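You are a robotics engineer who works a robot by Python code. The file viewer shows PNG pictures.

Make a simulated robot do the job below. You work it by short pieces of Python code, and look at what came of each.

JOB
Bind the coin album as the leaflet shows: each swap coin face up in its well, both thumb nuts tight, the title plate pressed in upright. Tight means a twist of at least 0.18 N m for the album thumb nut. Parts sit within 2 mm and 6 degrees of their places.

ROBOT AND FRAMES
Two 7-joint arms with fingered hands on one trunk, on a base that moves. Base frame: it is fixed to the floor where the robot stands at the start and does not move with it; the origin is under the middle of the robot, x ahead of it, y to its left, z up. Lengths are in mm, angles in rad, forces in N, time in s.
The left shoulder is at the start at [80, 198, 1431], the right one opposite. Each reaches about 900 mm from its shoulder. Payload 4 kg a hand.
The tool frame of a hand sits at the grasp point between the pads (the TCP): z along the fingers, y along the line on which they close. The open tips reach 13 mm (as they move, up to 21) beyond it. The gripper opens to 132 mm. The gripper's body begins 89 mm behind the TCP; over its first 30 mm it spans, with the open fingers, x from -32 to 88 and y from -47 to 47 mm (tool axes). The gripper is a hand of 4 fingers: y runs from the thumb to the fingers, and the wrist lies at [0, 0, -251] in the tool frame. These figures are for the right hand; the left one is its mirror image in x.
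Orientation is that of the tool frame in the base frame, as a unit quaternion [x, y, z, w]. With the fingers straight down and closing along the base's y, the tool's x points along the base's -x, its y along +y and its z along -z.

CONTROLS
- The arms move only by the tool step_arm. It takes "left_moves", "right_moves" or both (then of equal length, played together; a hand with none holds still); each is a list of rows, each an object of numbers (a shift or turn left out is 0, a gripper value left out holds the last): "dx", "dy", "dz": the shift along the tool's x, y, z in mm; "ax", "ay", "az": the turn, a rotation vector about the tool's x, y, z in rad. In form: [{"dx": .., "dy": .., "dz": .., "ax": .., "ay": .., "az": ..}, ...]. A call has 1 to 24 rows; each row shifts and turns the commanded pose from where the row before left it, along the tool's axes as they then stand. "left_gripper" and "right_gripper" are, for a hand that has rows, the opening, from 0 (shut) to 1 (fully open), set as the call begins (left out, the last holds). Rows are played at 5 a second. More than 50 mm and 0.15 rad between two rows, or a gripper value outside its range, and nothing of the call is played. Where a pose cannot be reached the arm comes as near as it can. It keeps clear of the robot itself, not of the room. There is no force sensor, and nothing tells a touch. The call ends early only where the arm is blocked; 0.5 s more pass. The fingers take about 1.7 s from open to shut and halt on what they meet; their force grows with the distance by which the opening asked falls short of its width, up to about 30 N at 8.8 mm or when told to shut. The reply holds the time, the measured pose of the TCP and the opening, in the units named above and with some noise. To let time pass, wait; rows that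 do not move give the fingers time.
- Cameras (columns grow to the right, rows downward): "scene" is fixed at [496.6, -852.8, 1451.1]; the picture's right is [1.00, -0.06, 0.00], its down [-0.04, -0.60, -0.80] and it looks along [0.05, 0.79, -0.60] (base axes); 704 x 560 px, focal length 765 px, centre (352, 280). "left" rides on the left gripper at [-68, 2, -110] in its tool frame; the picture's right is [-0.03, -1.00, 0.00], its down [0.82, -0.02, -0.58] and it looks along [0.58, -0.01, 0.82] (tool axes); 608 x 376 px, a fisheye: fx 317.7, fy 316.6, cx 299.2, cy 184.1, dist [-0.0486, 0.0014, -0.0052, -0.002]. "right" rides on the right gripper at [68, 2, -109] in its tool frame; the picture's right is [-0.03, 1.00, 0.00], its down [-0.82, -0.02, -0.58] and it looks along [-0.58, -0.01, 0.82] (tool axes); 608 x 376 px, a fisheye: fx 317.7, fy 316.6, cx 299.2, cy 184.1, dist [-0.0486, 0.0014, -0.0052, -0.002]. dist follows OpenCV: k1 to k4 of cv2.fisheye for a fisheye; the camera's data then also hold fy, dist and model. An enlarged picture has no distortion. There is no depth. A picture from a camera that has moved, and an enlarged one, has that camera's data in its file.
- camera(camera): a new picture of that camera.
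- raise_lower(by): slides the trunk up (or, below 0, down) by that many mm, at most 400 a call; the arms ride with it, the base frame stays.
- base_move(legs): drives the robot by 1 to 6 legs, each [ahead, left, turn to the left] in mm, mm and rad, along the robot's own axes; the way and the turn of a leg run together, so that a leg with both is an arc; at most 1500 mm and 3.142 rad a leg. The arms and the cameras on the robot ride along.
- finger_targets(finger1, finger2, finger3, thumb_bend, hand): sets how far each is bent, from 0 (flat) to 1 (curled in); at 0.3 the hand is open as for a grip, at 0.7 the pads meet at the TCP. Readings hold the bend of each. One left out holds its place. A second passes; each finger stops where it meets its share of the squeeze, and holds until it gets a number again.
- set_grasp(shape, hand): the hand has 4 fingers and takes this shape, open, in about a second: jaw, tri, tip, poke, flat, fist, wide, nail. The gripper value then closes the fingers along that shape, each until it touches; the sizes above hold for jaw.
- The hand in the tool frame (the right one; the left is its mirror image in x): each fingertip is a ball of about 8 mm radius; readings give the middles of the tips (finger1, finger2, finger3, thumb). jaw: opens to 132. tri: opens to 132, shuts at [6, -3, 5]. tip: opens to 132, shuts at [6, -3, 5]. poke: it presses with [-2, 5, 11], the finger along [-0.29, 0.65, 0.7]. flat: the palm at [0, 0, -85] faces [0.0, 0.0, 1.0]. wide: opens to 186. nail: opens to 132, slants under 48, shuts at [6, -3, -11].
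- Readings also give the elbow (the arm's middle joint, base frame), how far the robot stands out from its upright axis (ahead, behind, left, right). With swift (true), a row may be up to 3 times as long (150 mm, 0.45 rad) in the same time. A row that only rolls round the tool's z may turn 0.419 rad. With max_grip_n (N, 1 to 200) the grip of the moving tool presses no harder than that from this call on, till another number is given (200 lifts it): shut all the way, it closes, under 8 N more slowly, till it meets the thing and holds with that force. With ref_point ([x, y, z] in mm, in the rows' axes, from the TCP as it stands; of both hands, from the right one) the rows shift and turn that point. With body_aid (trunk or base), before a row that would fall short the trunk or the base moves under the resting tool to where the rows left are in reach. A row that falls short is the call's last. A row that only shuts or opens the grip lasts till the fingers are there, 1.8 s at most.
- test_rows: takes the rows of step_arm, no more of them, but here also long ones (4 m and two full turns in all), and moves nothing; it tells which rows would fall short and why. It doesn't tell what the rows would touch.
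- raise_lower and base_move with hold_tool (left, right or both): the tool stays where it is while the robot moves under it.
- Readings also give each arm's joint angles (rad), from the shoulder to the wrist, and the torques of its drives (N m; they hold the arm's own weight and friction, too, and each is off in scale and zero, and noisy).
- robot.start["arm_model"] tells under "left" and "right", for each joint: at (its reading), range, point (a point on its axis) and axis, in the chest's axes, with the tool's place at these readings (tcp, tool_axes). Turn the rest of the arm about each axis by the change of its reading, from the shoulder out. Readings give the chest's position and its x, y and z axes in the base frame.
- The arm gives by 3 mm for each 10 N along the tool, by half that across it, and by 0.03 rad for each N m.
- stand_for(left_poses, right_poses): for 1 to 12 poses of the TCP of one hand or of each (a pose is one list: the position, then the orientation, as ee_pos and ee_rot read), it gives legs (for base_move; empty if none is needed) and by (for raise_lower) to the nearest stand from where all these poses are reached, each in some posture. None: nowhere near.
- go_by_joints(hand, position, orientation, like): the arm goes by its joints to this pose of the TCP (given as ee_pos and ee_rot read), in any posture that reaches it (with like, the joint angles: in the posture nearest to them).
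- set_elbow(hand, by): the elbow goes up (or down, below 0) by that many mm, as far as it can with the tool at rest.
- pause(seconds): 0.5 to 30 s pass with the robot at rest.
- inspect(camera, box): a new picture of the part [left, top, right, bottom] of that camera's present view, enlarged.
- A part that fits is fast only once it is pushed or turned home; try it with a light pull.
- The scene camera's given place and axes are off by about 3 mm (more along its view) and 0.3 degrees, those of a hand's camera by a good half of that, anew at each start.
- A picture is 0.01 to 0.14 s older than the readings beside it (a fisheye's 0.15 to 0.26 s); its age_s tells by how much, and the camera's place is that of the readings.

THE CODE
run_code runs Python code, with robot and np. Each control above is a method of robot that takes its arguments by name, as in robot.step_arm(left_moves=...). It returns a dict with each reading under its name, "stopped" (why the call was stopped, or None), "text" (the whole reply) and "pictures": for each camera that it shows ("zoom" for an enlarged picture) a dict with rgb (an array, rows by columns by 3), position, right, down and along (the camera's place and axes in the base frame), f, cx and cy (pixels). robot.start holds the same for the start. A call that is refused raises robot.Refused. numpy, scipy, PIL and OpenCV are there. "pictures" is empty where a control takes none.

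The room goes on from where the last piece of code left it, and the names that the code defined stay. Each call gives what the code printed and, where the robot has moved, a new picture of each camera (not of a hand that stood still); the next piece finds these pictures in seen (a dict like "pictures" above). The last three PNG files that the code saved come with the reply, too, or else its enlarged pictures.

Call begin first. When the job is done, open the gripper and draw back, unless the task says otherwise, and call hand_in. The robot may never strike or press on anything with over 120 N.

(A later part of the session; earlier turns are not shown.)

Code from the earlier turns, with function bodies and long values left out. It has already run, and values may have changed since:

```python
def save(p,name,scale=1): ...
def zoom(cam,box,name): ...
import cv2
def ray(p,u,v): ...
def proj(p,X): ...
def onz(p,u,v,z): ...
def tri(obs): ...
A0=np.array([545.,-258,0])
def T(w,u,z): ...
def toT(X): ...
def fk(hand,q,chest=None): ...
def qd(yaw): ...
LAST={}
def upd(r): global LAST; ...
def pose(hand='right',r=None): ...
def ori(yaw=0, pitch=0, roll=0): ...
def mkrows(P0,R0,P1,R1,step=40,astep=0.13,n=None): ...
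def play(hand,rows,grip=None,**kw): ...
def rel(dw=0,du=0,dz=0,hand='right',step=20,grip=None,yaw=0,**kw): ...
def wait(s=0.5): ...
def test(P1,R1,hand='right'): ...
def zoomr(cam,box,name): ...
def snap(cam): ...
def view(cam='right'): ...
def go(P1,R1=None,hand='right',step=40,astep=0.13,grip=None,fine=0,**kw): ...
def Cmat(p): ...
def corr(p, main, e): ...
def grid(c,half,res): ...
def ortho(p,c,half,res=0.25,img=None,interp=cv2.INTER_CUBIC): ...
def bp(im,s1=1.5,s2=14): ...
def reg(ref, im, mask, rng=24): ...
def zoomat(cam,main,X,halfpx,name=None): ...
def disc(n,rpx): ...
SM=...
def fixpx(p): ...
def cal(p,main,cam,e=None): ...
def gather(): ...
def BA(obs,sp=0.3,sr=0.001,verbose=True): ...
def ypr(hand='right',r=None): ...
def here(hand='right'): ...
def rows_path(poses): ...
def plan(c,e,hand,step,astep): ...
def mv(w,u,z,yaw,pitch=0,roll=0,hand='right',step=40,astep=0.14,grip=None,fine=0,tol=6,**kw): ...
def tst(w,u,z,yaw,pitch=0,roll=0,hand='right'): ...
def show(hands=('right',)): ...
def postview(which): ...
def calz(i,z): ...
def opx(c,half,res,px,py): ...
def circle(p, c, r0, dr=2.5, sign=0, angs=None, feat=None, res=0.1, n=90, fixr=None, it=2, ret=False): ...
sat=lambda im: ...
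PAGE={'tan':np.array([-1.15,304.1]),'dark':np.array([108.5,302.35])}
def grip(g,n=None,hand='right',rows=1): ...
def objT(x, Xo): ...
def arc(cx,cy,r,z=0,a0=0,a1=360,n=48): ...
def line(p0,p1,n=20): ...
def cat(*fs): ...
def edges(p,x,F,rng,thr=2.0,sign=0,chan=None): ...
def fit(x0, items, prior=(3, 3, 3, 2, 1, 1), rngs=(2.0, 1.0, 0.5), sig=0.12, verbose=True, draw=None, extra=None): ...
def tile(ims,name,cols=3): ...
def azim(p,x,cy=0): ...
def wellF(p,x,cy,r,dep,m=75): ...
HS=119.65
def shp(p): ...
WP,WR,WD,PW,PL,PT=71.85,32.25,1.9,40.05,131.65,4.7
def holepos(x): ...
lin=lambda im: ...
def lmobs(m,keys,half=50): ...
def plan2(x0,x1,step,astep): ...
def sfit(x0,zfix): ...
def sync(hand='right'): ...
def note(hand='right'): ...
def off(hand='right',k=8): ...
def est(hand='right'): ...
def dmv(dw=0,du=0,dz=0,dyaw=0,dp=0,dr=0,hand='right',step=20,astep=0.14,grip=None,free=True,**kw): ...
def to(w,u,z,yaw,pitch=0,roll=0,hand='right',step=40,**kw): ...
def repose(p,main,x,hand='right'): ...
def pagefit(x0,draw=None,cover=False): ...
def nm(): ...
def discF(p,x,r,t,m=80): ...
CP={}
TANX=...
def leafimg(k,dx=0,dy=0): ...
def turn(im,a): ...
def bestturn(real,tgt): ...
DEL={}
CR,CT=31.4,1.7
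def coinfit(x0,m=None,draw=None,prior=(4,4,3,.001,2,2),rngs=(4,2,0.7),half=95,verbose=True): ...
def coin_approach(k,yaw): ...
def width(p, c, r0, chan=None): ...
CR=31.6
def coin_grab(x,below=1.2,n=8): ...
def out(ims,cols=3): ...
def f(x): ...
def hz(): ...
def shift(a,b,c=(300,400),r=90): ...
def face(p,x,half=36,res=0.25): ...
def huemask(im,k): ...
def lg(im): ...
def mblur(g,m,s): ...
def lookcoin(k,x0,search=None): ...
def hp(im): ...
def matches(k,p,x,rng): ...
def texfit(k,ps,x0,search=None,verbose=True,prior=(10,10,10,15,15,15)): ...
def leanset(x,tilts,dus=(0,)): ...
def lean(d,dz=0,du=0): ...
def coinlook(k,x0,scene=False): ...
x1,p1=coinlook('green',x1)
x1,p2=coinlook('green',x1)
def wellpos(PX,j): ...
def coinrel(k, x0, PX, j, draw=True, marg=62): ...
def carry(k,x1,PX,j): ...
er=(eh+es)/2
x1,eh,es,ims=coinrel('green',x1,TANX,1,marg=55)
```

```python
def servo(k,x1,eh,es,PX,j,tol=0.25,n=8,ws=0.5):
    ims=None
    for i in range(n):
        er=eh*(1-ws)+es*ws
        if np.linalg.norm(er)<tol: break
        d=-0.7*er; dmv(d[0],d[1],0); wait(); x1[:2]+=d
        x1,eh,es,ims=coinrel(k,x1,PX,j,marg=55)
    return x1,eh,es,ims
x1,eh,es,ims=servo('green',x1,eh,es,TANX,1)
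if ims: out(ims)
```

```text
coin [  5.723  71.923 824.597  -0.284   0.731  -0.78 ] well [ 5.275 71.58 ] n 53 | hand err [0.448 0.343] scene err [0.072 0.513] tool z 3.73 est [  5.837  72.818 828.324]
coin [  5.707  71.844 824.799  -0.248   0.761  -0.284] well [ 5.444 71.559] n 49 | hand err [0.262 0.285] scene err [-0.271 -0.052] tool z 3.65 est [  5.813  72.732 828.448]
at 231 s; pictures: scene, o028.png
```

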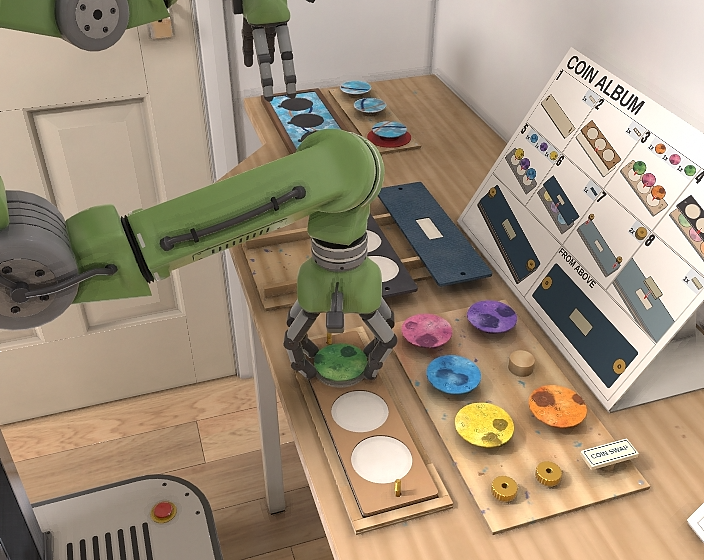

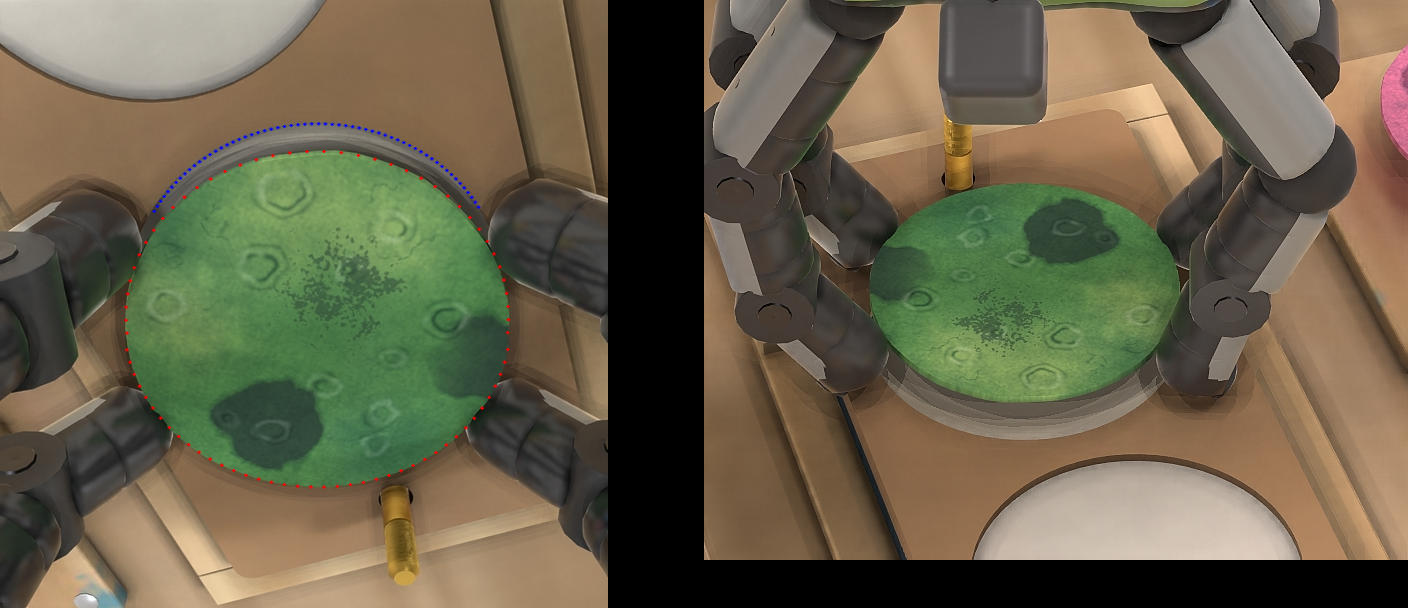

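```python
def coincheck(k,PX,j,scene=True):
    m=snap('right'); e=est(); c=wellpos(PX,j)
    pr=repose(zoomat('right',m,T(*c),85),m,e); ps=cal(zoomat('scene',SM,T(*c),46),SM,'scene')
    x0=np.array([c[0],c[1],c[2]-0.2,DEL[k],0,0])
    xr=texfit(k,[pr],x0,verbose=False); xs=texfit(k,[ps],x0,verbose=False,prior=(5,5,.001,5,.001,.001))
    print('hand',xr-x0,'scene (if seated)',(xs-x0)[[0,1,3]])
    return [pr,ps]
grip(68/132); wait(); out(coincheck('green',TANX,1))
```

```text
hand [ 0.881  0.116  1.291 -0.511 -0.553  1.987] scene (if seated) [ 0.273  1.685 -0.405]
at 233 s; pictures: scene, right, o029.png
```

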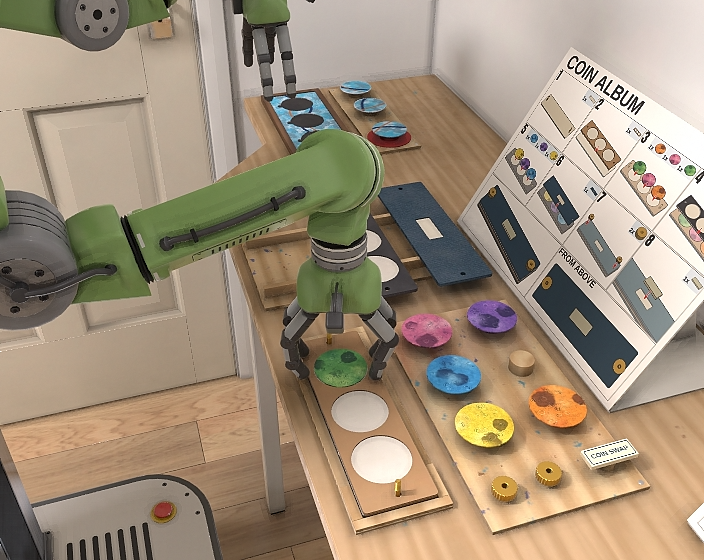

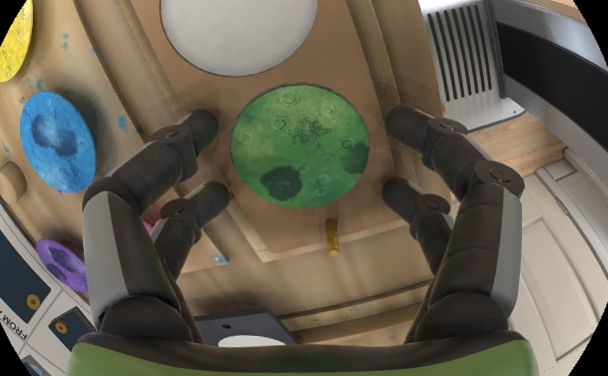

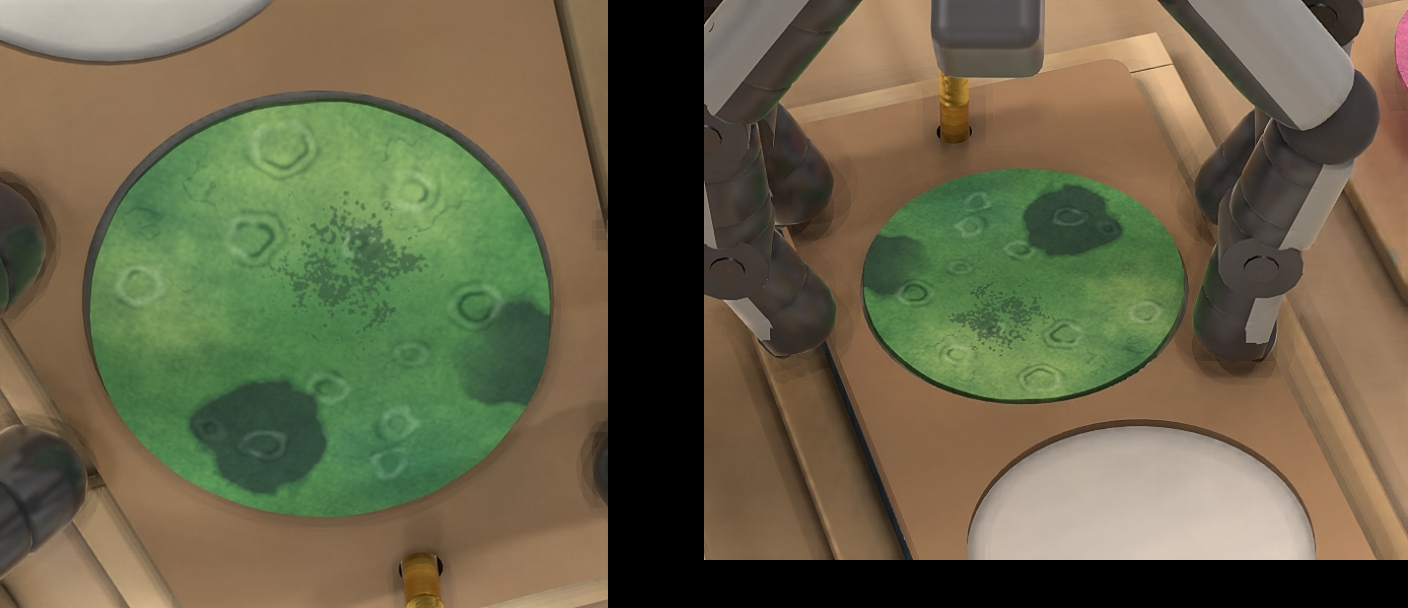

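```python
def nudge(k,PX,j,dirv,dist=2.5,press=1.2,yaw=None):
    c=wellpos(PX,j); dirv=np.array(dirv,float); dirv/=np.linalg.norm(dirv); e=est()
    dmv(0,0,10,step=5); grip(10/132)
    to(c[0]-dirv[0]*2,c[1]-dirv[1]*2,c[2]+13.1+8,e[3] if yaw is None else yaw,step=10); 
    to(c[0]-dirv[0]*2,c[1]-dirv[1]*2,c[2]+13.1+1.3-press,est()[3],step=2,free=False); wait(); show()
    dmv(dirv[0]*dist,dirv[1]*dist,-0.5,step=0.7,free=False); wait(); show()
    dmv(0,0,12,step=3); grip(68/132); wait()
nudge('green',TANX,1,[0,-1]); out(coincheck('green',TANX,1))
```

```text
right T [  7.02   73.547 829.9  ] ypr [70.419 -0.253 -0.233] w 9.8 q [-0.077 -0.421  0.661  1.522  2.375  2.187 -0.346] tq [ 0.76  3.88  7.88  4.23 -0.06 -0.06 -0.35]
right T [  5.141  72.699 829.3  ] ypr [70.257 -0.331 -0.148] w 9.8 q [-0.068 -0.421  0.66   1.522  2.381  2.185 -0.353] tq [ 1.55  2.87  7.32  4.17 -0.43 -0.32 -0.29]
hand [ 0.784 -0.886  0.355 -0.407 -0.001  0.033] scene (if seated) [-0.01  -0.308 -0.318]
at 242 s; pictures: scene, right, o030.png
```

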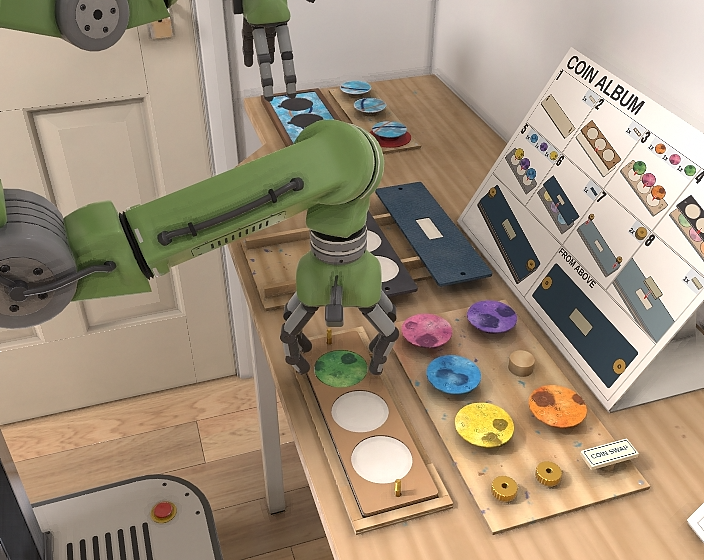

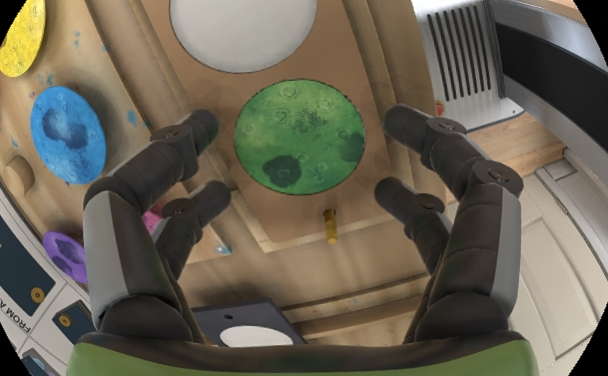

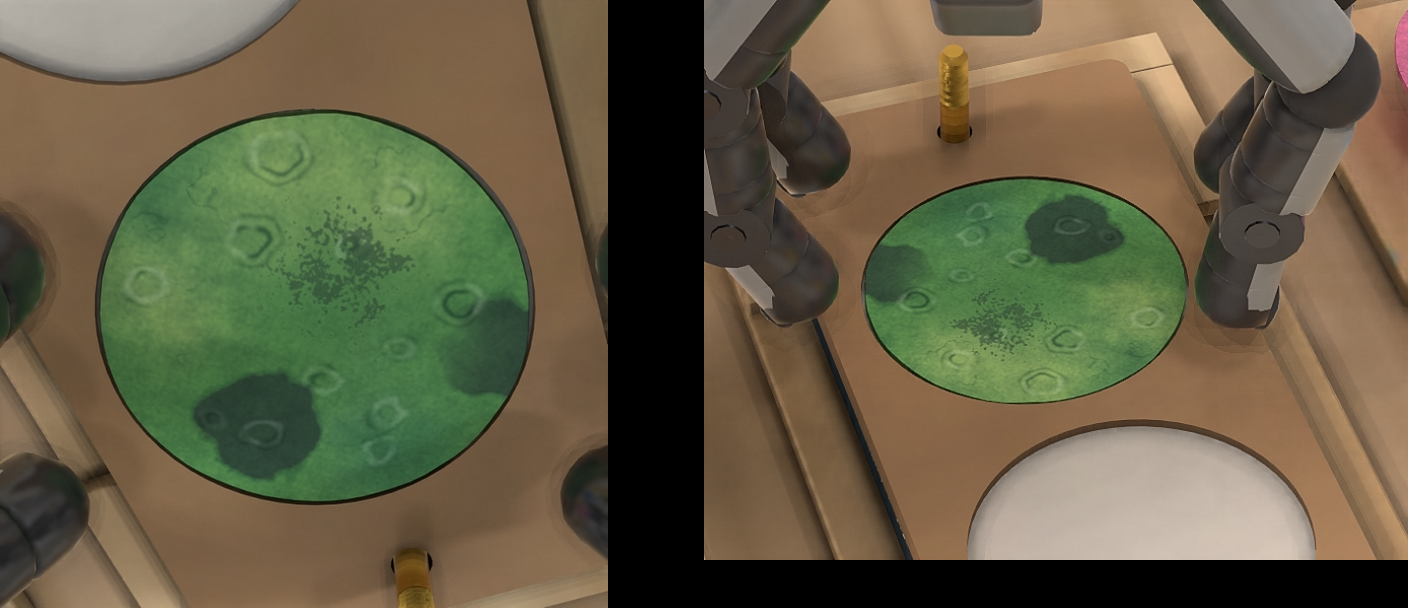

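```python
HOLD=np.array([0.7,0,3.7])
def align(k,x1,dz=0):
    e=est(); o=toT(A0+ori(e[3],0,0).apply(HOLD)); t=x1[:3]-o
    dmv(t[0]-e[0],t[1]-e[1],t[2]+dz-e[2],step=6); wait()
def intool(x): e=est(); return ori(*e[3:]).inv().apply(T(*x[:3])-T(*e[:3]))
def pick(k,yaw):
    c=CP[k]; e=est()
    if e[2]<862: dmv(0,0,865-e[2],step=12)
    to(c[0],c[1],865,yaw,grip=64/132,step=30); to(c[0],c[1],846,yaw,step=10); wait()
    x1,p=coinlook(k,[*c,0,0,0])
    align(k,x1); x1,p=coinlook(k,x1)
    for i in range(3):
        d=intool(x1)-HOLD
        if np.abs(d[:2]).max()<0.7 and abs(d[2])<0.45: break
        o=toT(A0+ori(*est()[3:]).apply(d))*0.7; dmv(*o); wait(); x1,p=coinlook(k,x1)
    grip(58/132); grip(53/132); wait(); x1,p1=coinlook(k,x1); print(LAST['right_fingertips'])
    dmv(0,0,4,step=2); wait(1); x1[2]+=4; x1,p2=coinlook(k,x1)
    ok=np.abs(intool(x1)-HOLD).max()<1.3 and np.abs(x1[4:]).max()<2.5
    print('held ok',ok); return x1,ok,[p1,p2]
x1,ok,ims=pick('pink',0); out(ims)
```

```text
coin tex [125.63   93.709 823.883  -0.027   0.176  -0.031] edge [125.836  93.623 823.385   0.128  -0.06 ] in tool [-0.393  0.145 22.541] w 63.3
coin tex [126.059  93.871 824.508  -0.03    0.121  -0.099] edge [126.298  93.759 824.035   0.082   0.017] in tool [0.296 0.187 2.944] w 63.3
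coin tex [126.26   93.94  824.572  -0.02    0.138  -0.1  ] edge [126.485  93.835 824.104   0.09   -0.015] in tool [0.358 0.165 3.133] w 63.3
coin tex [125.775  94.555 823.778  -0.007   0.128  -0.101] edge [126.016  94.435 823.282   0.093   0.043] in tool [0.989 0.653 4.505] w 63.3
coin tex [125.412  94.246 823.874  -0.015   0.145  -0.095] edge [125.646  94.118 823.394   0.134   0.047] in tool [ 1.002 -0.201  3.873] w 63.3
coin tex [125.616  94.429 824.448   0.519   2.495  -0.067] edge [125.88   94.318 823.949   2.5     0.101] in tool [ 0.768 -0.001  3.318] w 54.2
[[18.0, 35.4, 4.6], [-18.1, 33.9, 4.6], [-17.6, -35.2, 3.9], [17.5, -34.7, 4.8]]
coin tex [125.59   94.5   828.589   0.52    2.511  -0.022] edge [125.868  94.383 828.087   2.491   0.096] in tool [0.786 0.03  3.197] w 54.2
held ok True
at 255 s; pictures: scene, right, o031.png
```

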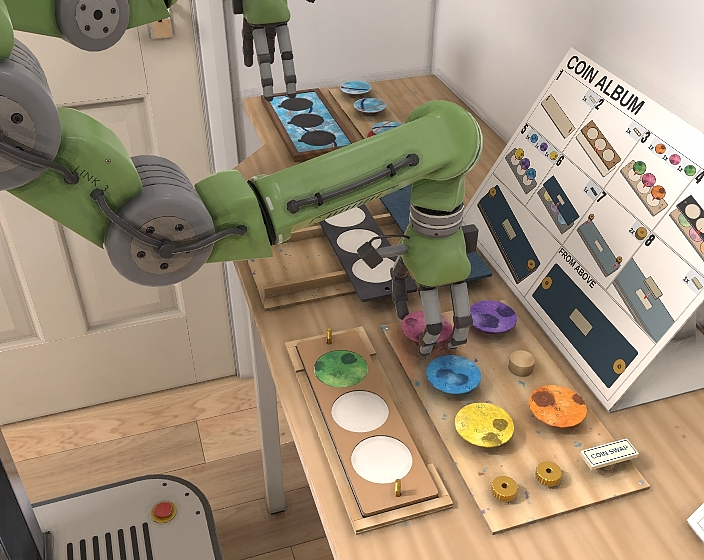

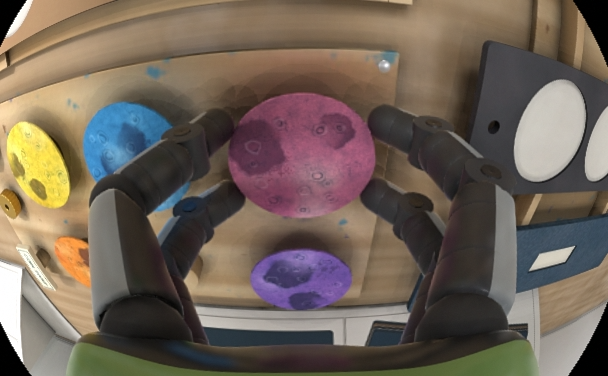

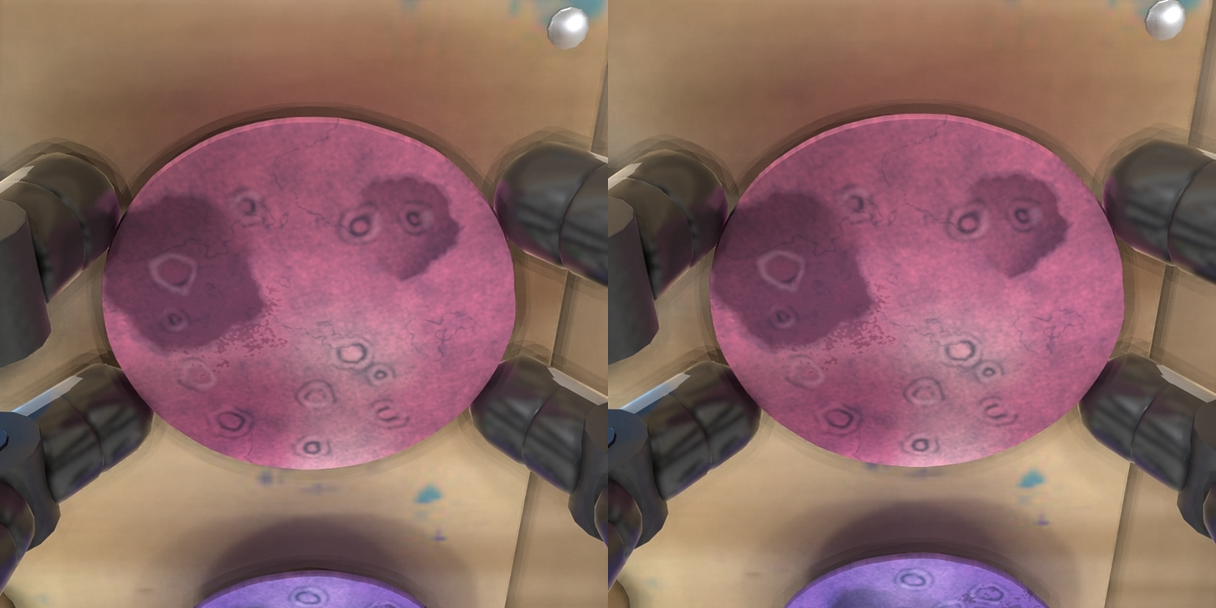

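```python
def coinrel(k,x0,PX,j,draw=True,marg=62):
    m=snap('right'); e=est(); c=wellpos(PX,j)
    pr=repose(zoomat('right',m,T(*((np.array(x0[:3])+c)/2)),105),m,e)
    x=texfit(k,[pr],x0,verbose=False)
    x2=fit(x,[(pr,discF(pr,x,CR,CT,88),{})],prior=(1,1,1,.001,1,1),rngs=(1.2,0.6),verbose=False)
    xw0=np.array([*c,0,0,0]); a=azim(pr,xw0)
    F=arc(0,0,WR,0,a-marg,a+marg,60)
    xw=fit(xw0,[(pr,F,dict(chan=lin,sign=-1))],prior=(3,3,.001,.001,.001,.001),rngs=(2.0,1.0,0.5),verbose=False)
    ne=len(edges(pr,xw,F,0.5,chan=lin,sign=-1))
    ps=cal(zoomat('scene',SM,T(*x2[:3]),48),SM,'scene'); ns=len(matches(k,ps,x2,16))
    xs=texfit(k,[ps],x2,verbose=False,prior=(5,5,.001,5,.001,.001))
    eh=x2[:2]-xw[:2]; es=xs[:2]-c[:2] if ns>=8 else eh
    print('coin',x2,'well',xw[:2],'n',ne,ns,'| hand err',eh,'scene err',es,'tool z',round(e[2]-x2[2],2),'est z',round(e[2],2))
    im=pr['rgb'].copy()
    for xx,FF,col in ((x2,discF(pr,x2,CR,CT,88),(255,0,0)),(xw,F,(0,0,255))):
        for q in proj(pr,objT(xx,FF[0])): cv2.circle(im,(int(round(q[0]*16)),int(round(q[1]*16))),16,col,-1,cv2.LINE_AA,4)
    return x2,eh,es,[im,ps]
def place(k,x1,PX,j):
    x1=carry(k,x1,PX,j); x1,eh,es,ims=coinrel(k,x1,PX,j)
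    er=0.6*(eh+es)/2; dz=PX[2]+15.3-est()[2]
    dmv(-er[0],-er[1],dz,step=2); wait(); x1[:3]+=[-er[0],-er[1],dz]
    x1,eh,es,ims=coinrel(k,x1,PX,j,marg=55)
    x1,eh,es,im2=servo(k,x1,eh,es,PX,j,ws=0.4)
    return x1,eh,es,im2 or ims
x1,eh,es,ims=place('pink',x1,TANX,0); out(ims); show()
```

```text
coin [  4.501   0.157 831.481 -67.319   2.736  -0.068] well [ 4.913 -0.387] n 52 140 | hand err [-0.411  0.544] scene err [-0.12   0.203] tool z 3.18 est z 834.66
coin [  4.605  -0.211 825.789 -67.399   2.789  -0.056] well [ 4.93  -0.498] n 50 139 | hand err [-0.325  0.287] scene err [-0.252 -0.74 ] tool z 3.17 est z 828.96
coin [  4.711  -0.071 825.725 -67.397   2.875  -0.002] well [ 5.015 -0.35 ] n 50 139 | hand err [-0.304  0.279] scene err [-0.172 -0.65 ] tool z 3.11 est z 828.83
coin [  4.949  -0.246 825.443 -67.365   3.922   0.046] well [ 5.176 -0.507] n 53 139 | hand err [-0.227  0.261] scene err [-0.267 -0.371] tool z 3.47 est z 828.91
right T [  5.053  -1.232 829.3  ] ypr [-67.776   0.154   0.051] w 54.0 q [ 0.161 -0.255  0.36   1.714  2.309  2.293  1.761] tq [ 1.38  4.84  8.52  5.62  0.15  0.02 -0.25]
at 265 s; pictures: scene, right, o032.png
```

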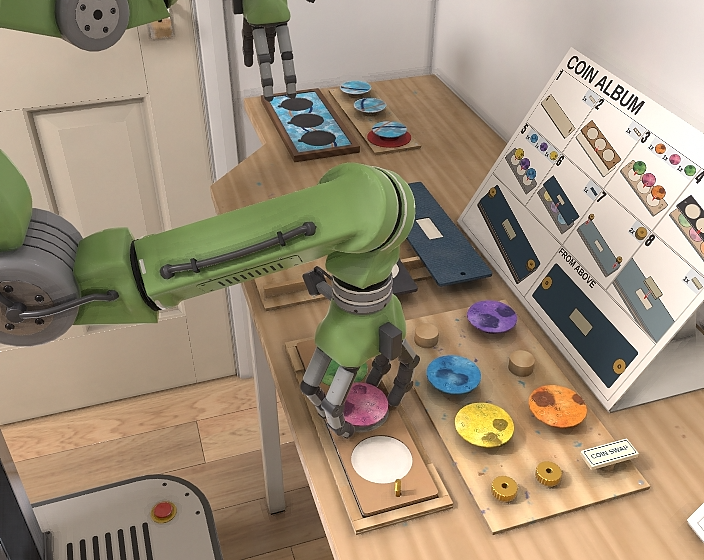

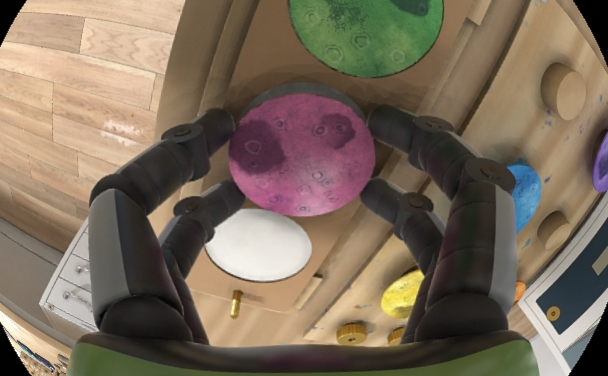

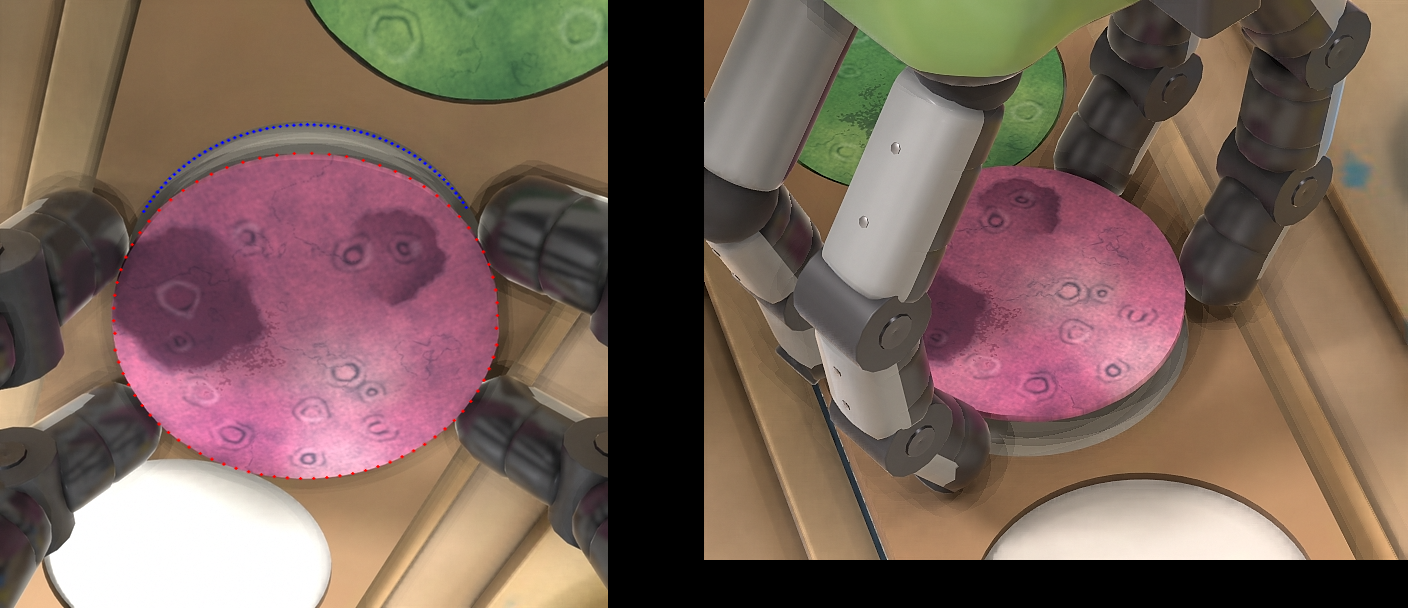

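```python
grip(68/132); wait(); dmv(0,0,10,step=4); wait(); out(coincheck('pink',TANX,0))
```

```text
hand [-0.476 -0.436  0.052 -0.673 -0.04  -0.101] scene (if seated) [-0.276 -0.139 -0.681]
at 268 s; pictures: scene, right, o033.png
```

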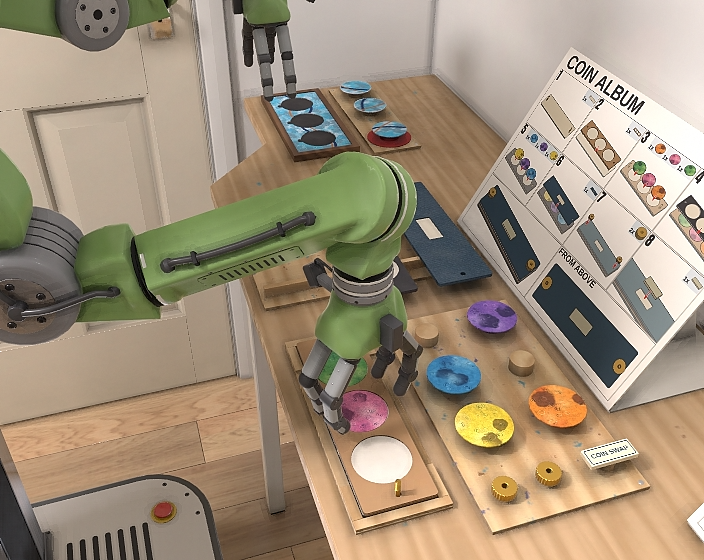

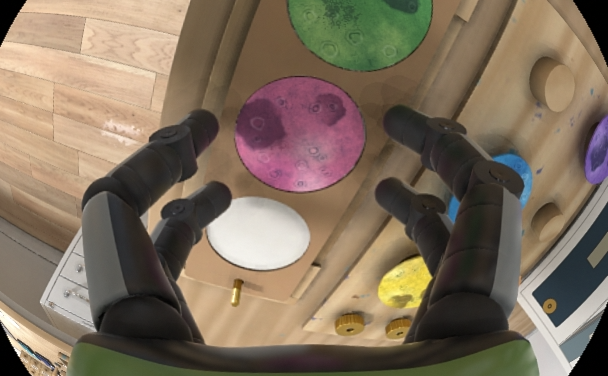

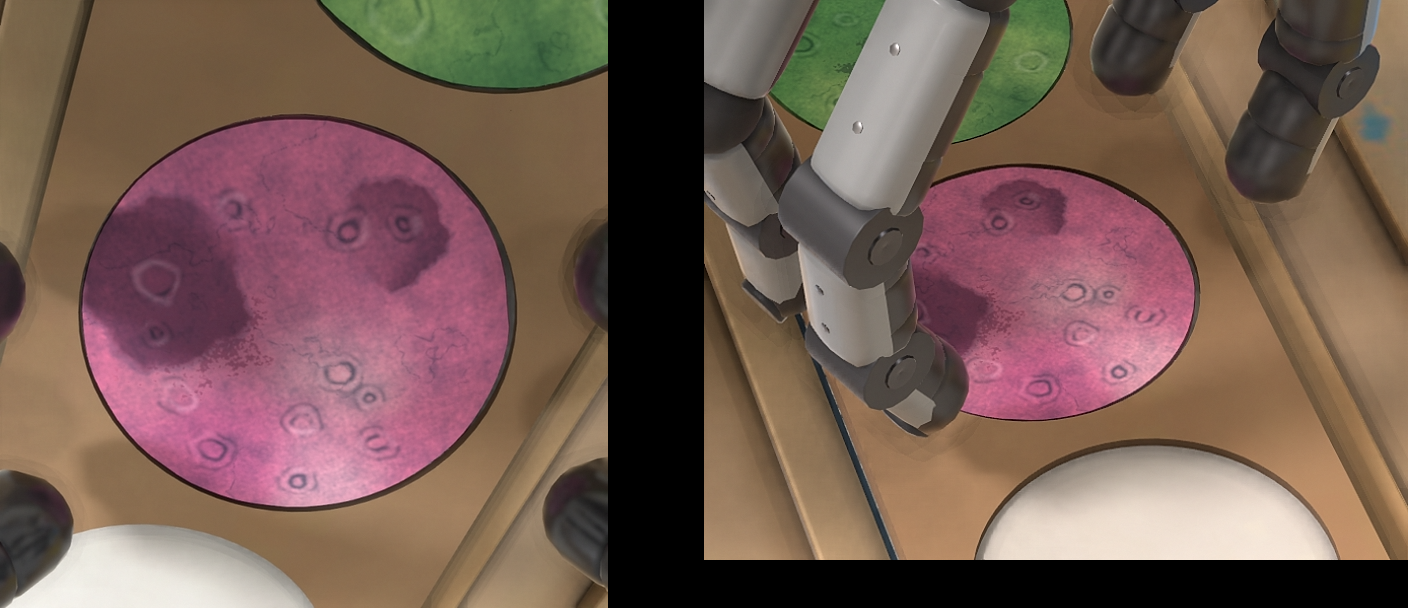

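```python
dmv(0,0,28,step=12)
x1,ok,ims=pick('orange',60); out(ims); show()
```

```text
coin tex [213.059 -72.189 823.271  -0.105   0.019   0.08 ] edge [212.934 -72.178 822.941  -0.362  -0.168] in tool [ 0.817 -0.197 23.198] w 63.9
coin tex [213.565 -72.674 823.311  -0.101   0.007   0.13 ] edge [213.443 -72.653 823.009  -0.387  -0.065] in tool [ 1.15  -0.678  3.629] w 63.9
coin tex [213.305 -71.289 823.819  -1.135   0.002   1.128] edge [213.149 -71.273 823.553  -0.407   0.892] in tool [0.102 0.265 3.085] w 54.4
[[17.6, 35.0, 5.5], [-17.9, 35.3, 5.8], [-18.5, -34.7, 4.6], [17.5, -34.7, 4.0]]
coin tex [213.267 -71.253 827.753  -1.095   0.006   1.147] edge [213.148 -71.208 827.407  -0.374   1.015] in tool [0.082 0.242 3.158] w 54.4
held ok True
right T [213.206 -71.122 830.5  ] ypr [60.086  0.     0.   ] w 54.4 q [ 0.227  0.524  0.264  0.759  2.546  1.869 -0.298] tq [ 1.03 16.64 12.42  6.52 -0.04 -0.04 -0.27]
at 281 s; pictures: scene, right, o034.png
```

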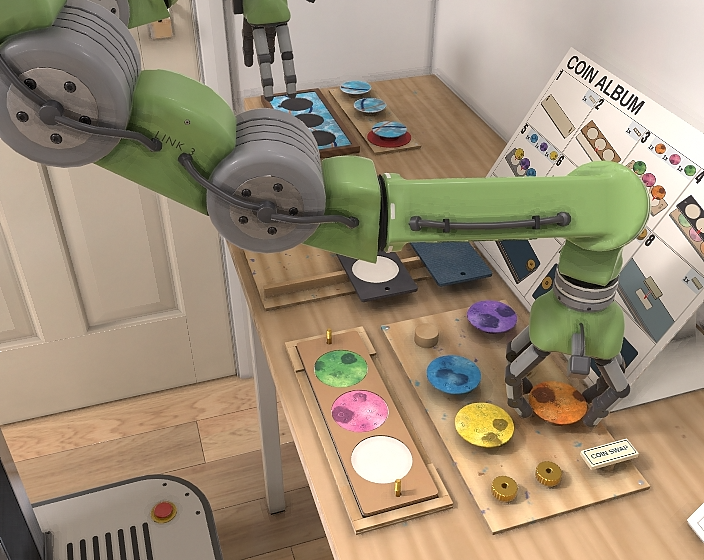

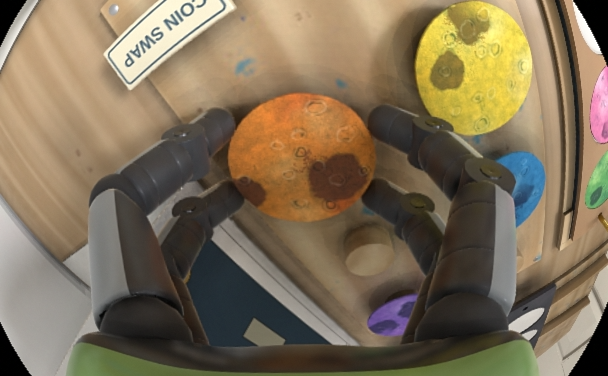

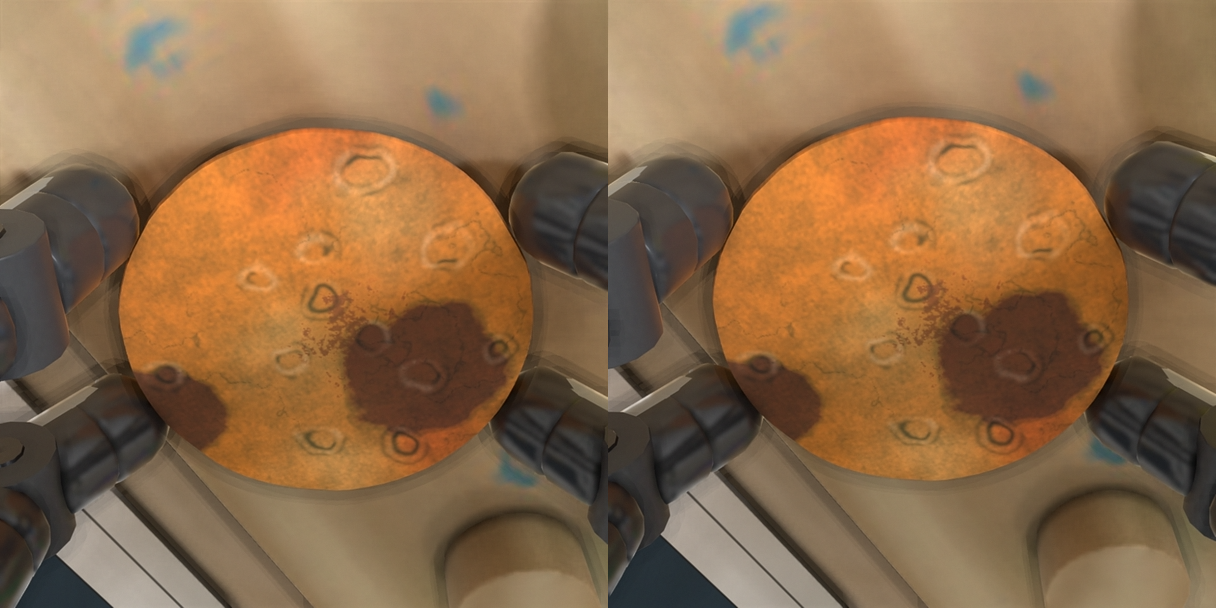

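```python
def place(k,x1,PX,j):
    x1=carry(k,x1,PX,j); x1,eh,es,ims=coinrel(k,x1,PX,j)
    er=0.6*(eh+es)/2; dz=PX[2]+16.3-est()[2]
    dmv(-er[0],-er[1],dz,step=2); wait(); x1[:3]+=[-er[0],-er[1],dz]
    x1,eh,es,ims=coinrel(k,x1,PX,j,marg=55)
    x1,eh,es,im2=servo(k,x1,eh,es,PX,j,ws=0.4)
    return x1,eh,es,im2 or ims
x1,eh,es,ims=place('orange',x1,TANX,-1); out(ims); show()
```

```text
coin [   3.797  -71.449  832.05  -134.315   -0.206    1.1  ] well [  4.472 -72.344] n 47 147 | hand err [-0.675  0.896] scene err [-0.424 -0.341] tool z 2.94 est z 834.99
coin [   4.268  -71.485  827.168 -134.343   -0.24     1.125] well [  4.34  -72.294] n 49 145 | hand err [-0.072  0.808] scene err [-0.076 -0.588] tool z 2.94 est z 830.11
coin [   4.317  -71.64   827.183 -134.354   -0.228    1.181] well [  4.422 -72.386] n 50 146 | hand err [-0.106  0.746] scene err [-0.077 -0.595] tool z 2.96 est z 830.14
right T [  3.65  -71.918 830.2  ] ypr [-73.21   -0.088   0.312] w 54.4 q [ 0.374 -0.211  0.375  1.653  2.32   2.279  1.649] tq [ 0.87  6.29  9.13  6.57 -0.04 -0.01 -0.36]
at 292 s; pictures: scene, right, o035.png
```

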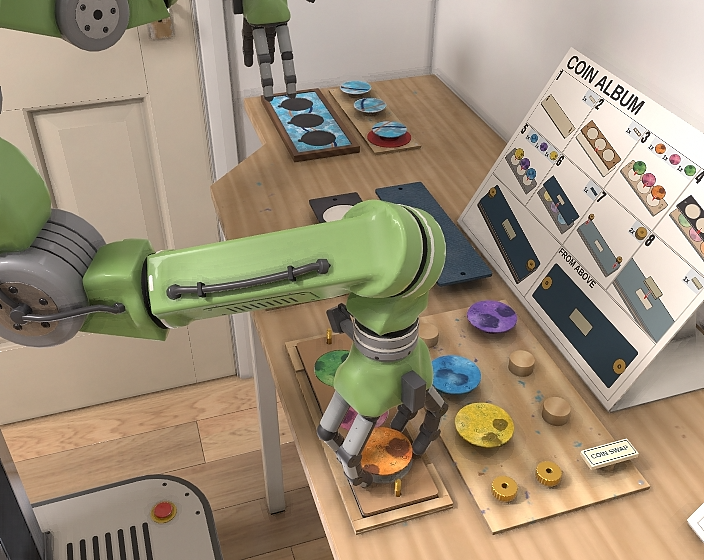

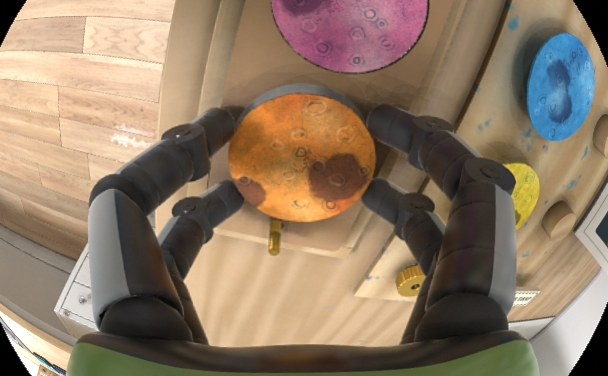

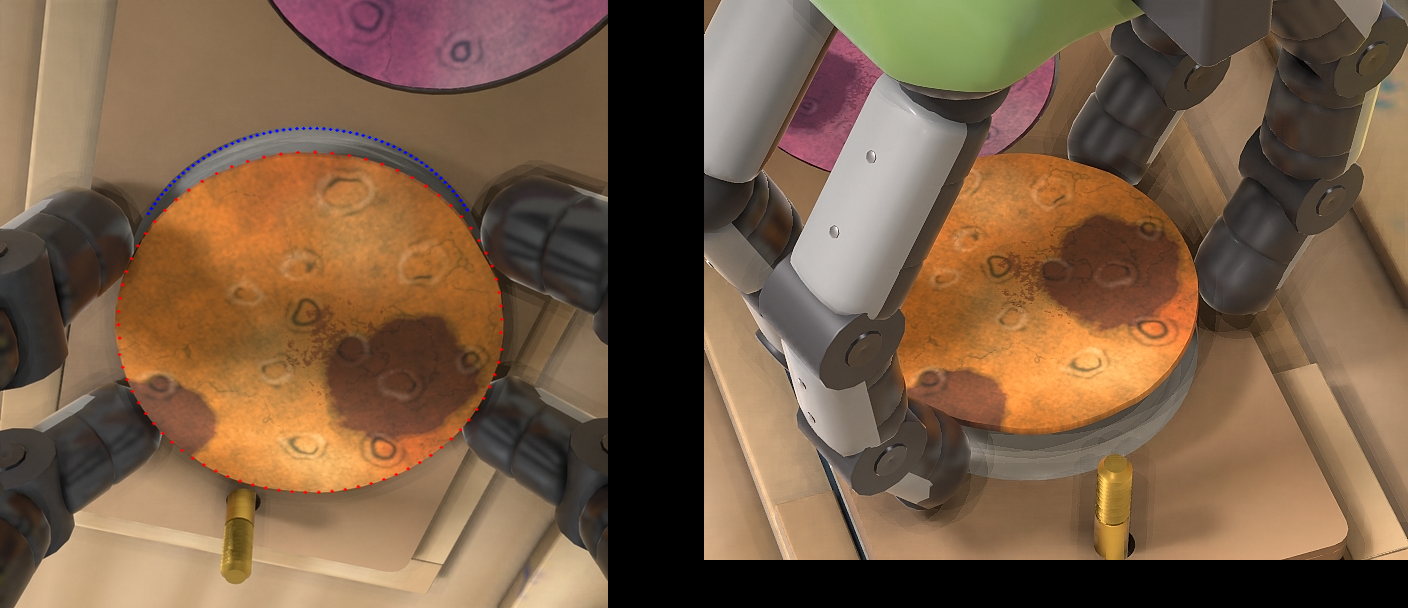

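```python
grip(68/132); wait(); dmv(0,0,10,step=4); wait(); out(coincheck('orange',TANX,-1))
```

```text
hand [ 0.411 -0.34   1.156 -0.323 -0.212 -0.02 ] scene (if seated) [ 0.118  0.005 -0.218]
at 295 s; pictures: scene, right, o036.png
```

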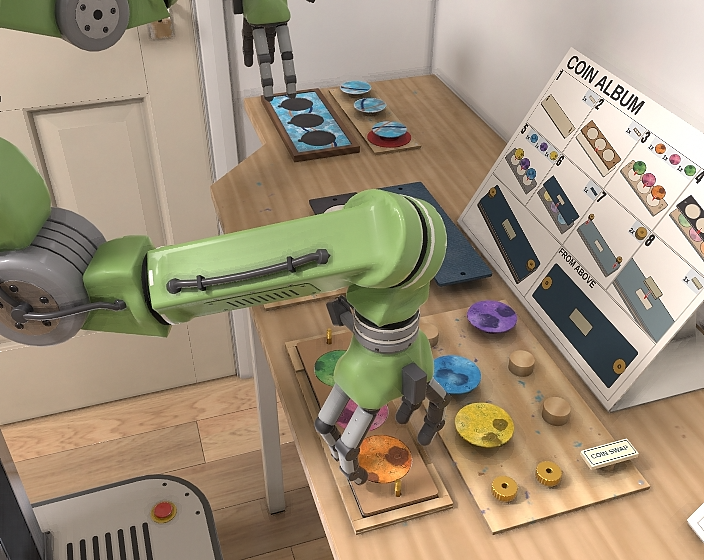

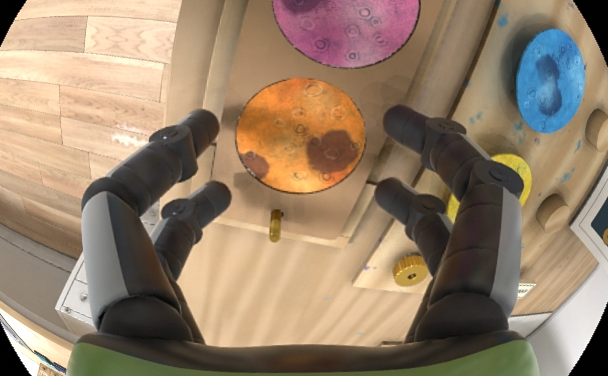

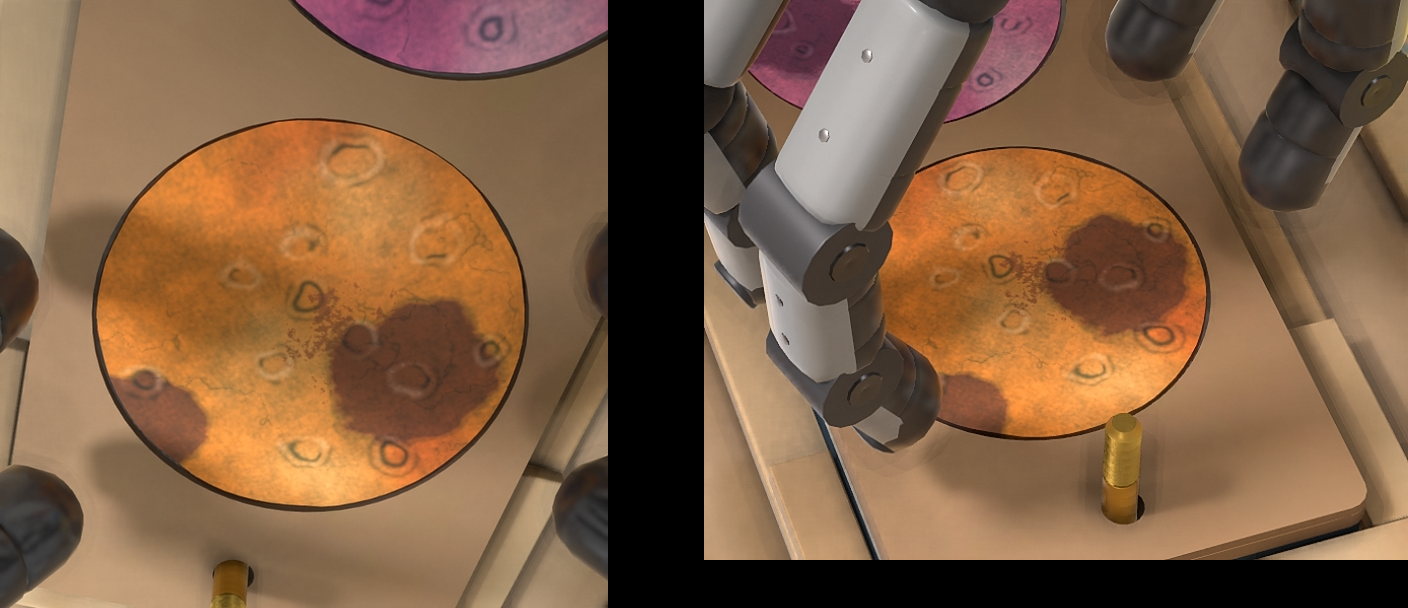

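```python
def pagelook(x0):
    m=snap('right'); zr=repose(zoomat('right',m,T(x0[0],x0[1]+25,x0[2]),125),m,est())
    itR=[(zr,cat(wellF(zr,x0,0,WR,WD),wellF(zr,x0,WP,WR,WD)),dict(chan=lin,sign=-1)),(zr,arc(0,HS,3.45,n=24),{})]
    x=fit(x0,itR,rngs=(4,2,0.6)); print('in tool',intool(x)); return x,zr
dmv(0,0,35,step=12)
to(60,100,890,20,grip=93/132); to(*PAGE['dark'],880,90-0.87); to(*PAGE['dark'],852,90-0.87,step=10); wait()
xd,zr=pagelook([*PAGE['dark'],827.2,-0.87,0,0]); show()
e=est(); dmv(xd[0]-e[0],xd[1]-e[1],xd[2]+3.3-e[2],xd[3]+90-e[3],step=6); wait()
xd,zr=pagelook(xd); show(); out([zr])
```

```text
fit [109.328 303.443 828.22   -0.91    0.342   0.085] n [120, 24] med [0.02, 0.07]
in tool [-1.05  -0.799 23.836]
right T [108.401 302.236 851.   ] ypr [89.169 -0.082 -0.663] w 88.8 q [-0.548  0.236  0.478  0.986  2.429  2.086 -0.143] tq [ 0.92 13.49 12.05  6.69 -0.1  -0.04 -0.31]
fit [108.848 303.633 827.093  -0.94    0.259   0.072] n [120, 24] med [0.02, 0.07]
in tool [-0.284  0.374  4.277]
right T [109.695 302.826 830.4  ] ypr [89.169 -0.082 -0.663] w 88.8 q [-0.548  0.264  0.422  0.958  2.475  2.002 -0.098] tq [ 1.   13.26 12.06  6.39 -0.07 -0.06 -0.29]
at 306 s; pictures: scene, right, o037.png
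```

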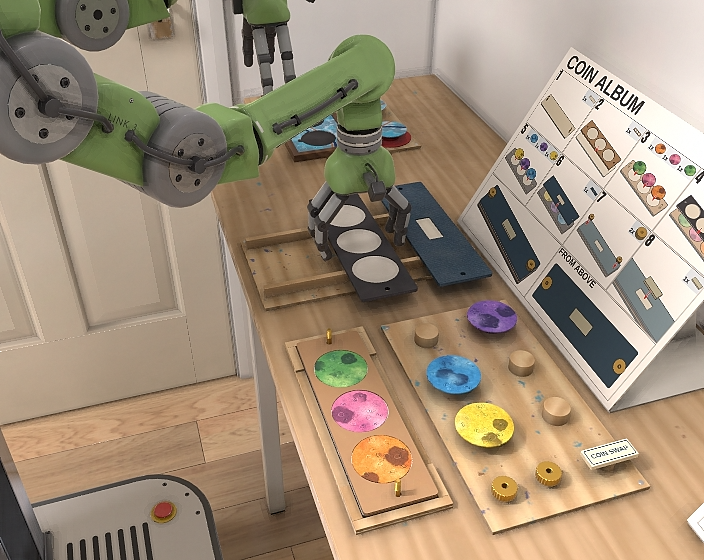

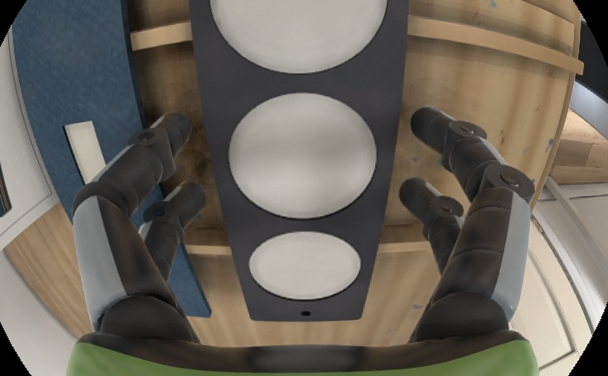

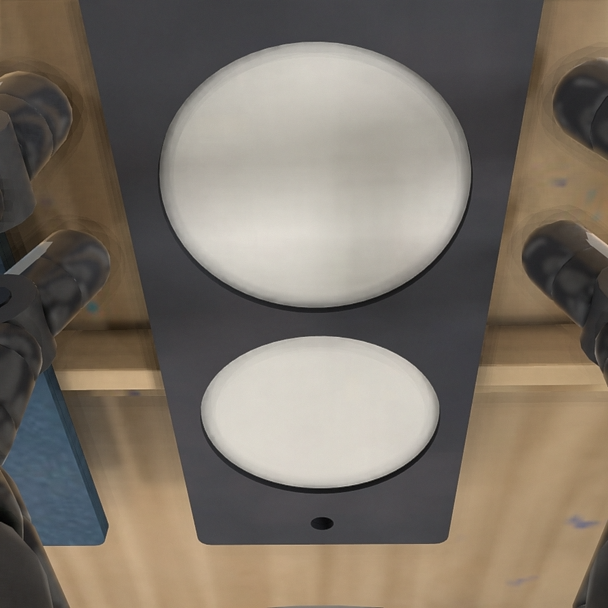

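```python
grip(83/132); grip(75.5/132); wait(); print(LAST['right_gripper_width'],LAST['right_fingertips'])
xd,zr=pagelook(xd)
dmv(0,0,5,step=2.5); wait(1); xd[2]+=5; xd,zr=pagelook(xd); print(LAST['right_gripper_width'])
```

```text
77.0 [[17.8, 45.7, 5.1], [-17.5, 46.6, 4.6], [-18.7, -45.3, 5.3], [17.1, -47.1, 5.0]]
fit [109.281 303.64  826.941  -0.859   0.238   0.068] n [120, 24] med [0.02, 0.07]
in tool [-0.297 -0.059  4.431]
fit [109.33  303.634 831.704  -0.894  -0.007   0.119] n [120, 24] med [0.02, 0.07]
in tool [-0.276 -0.057  4.646]
76.9
at 310 s; pictures: scene, right, 681_zoom.png, 685_zoom.png
```

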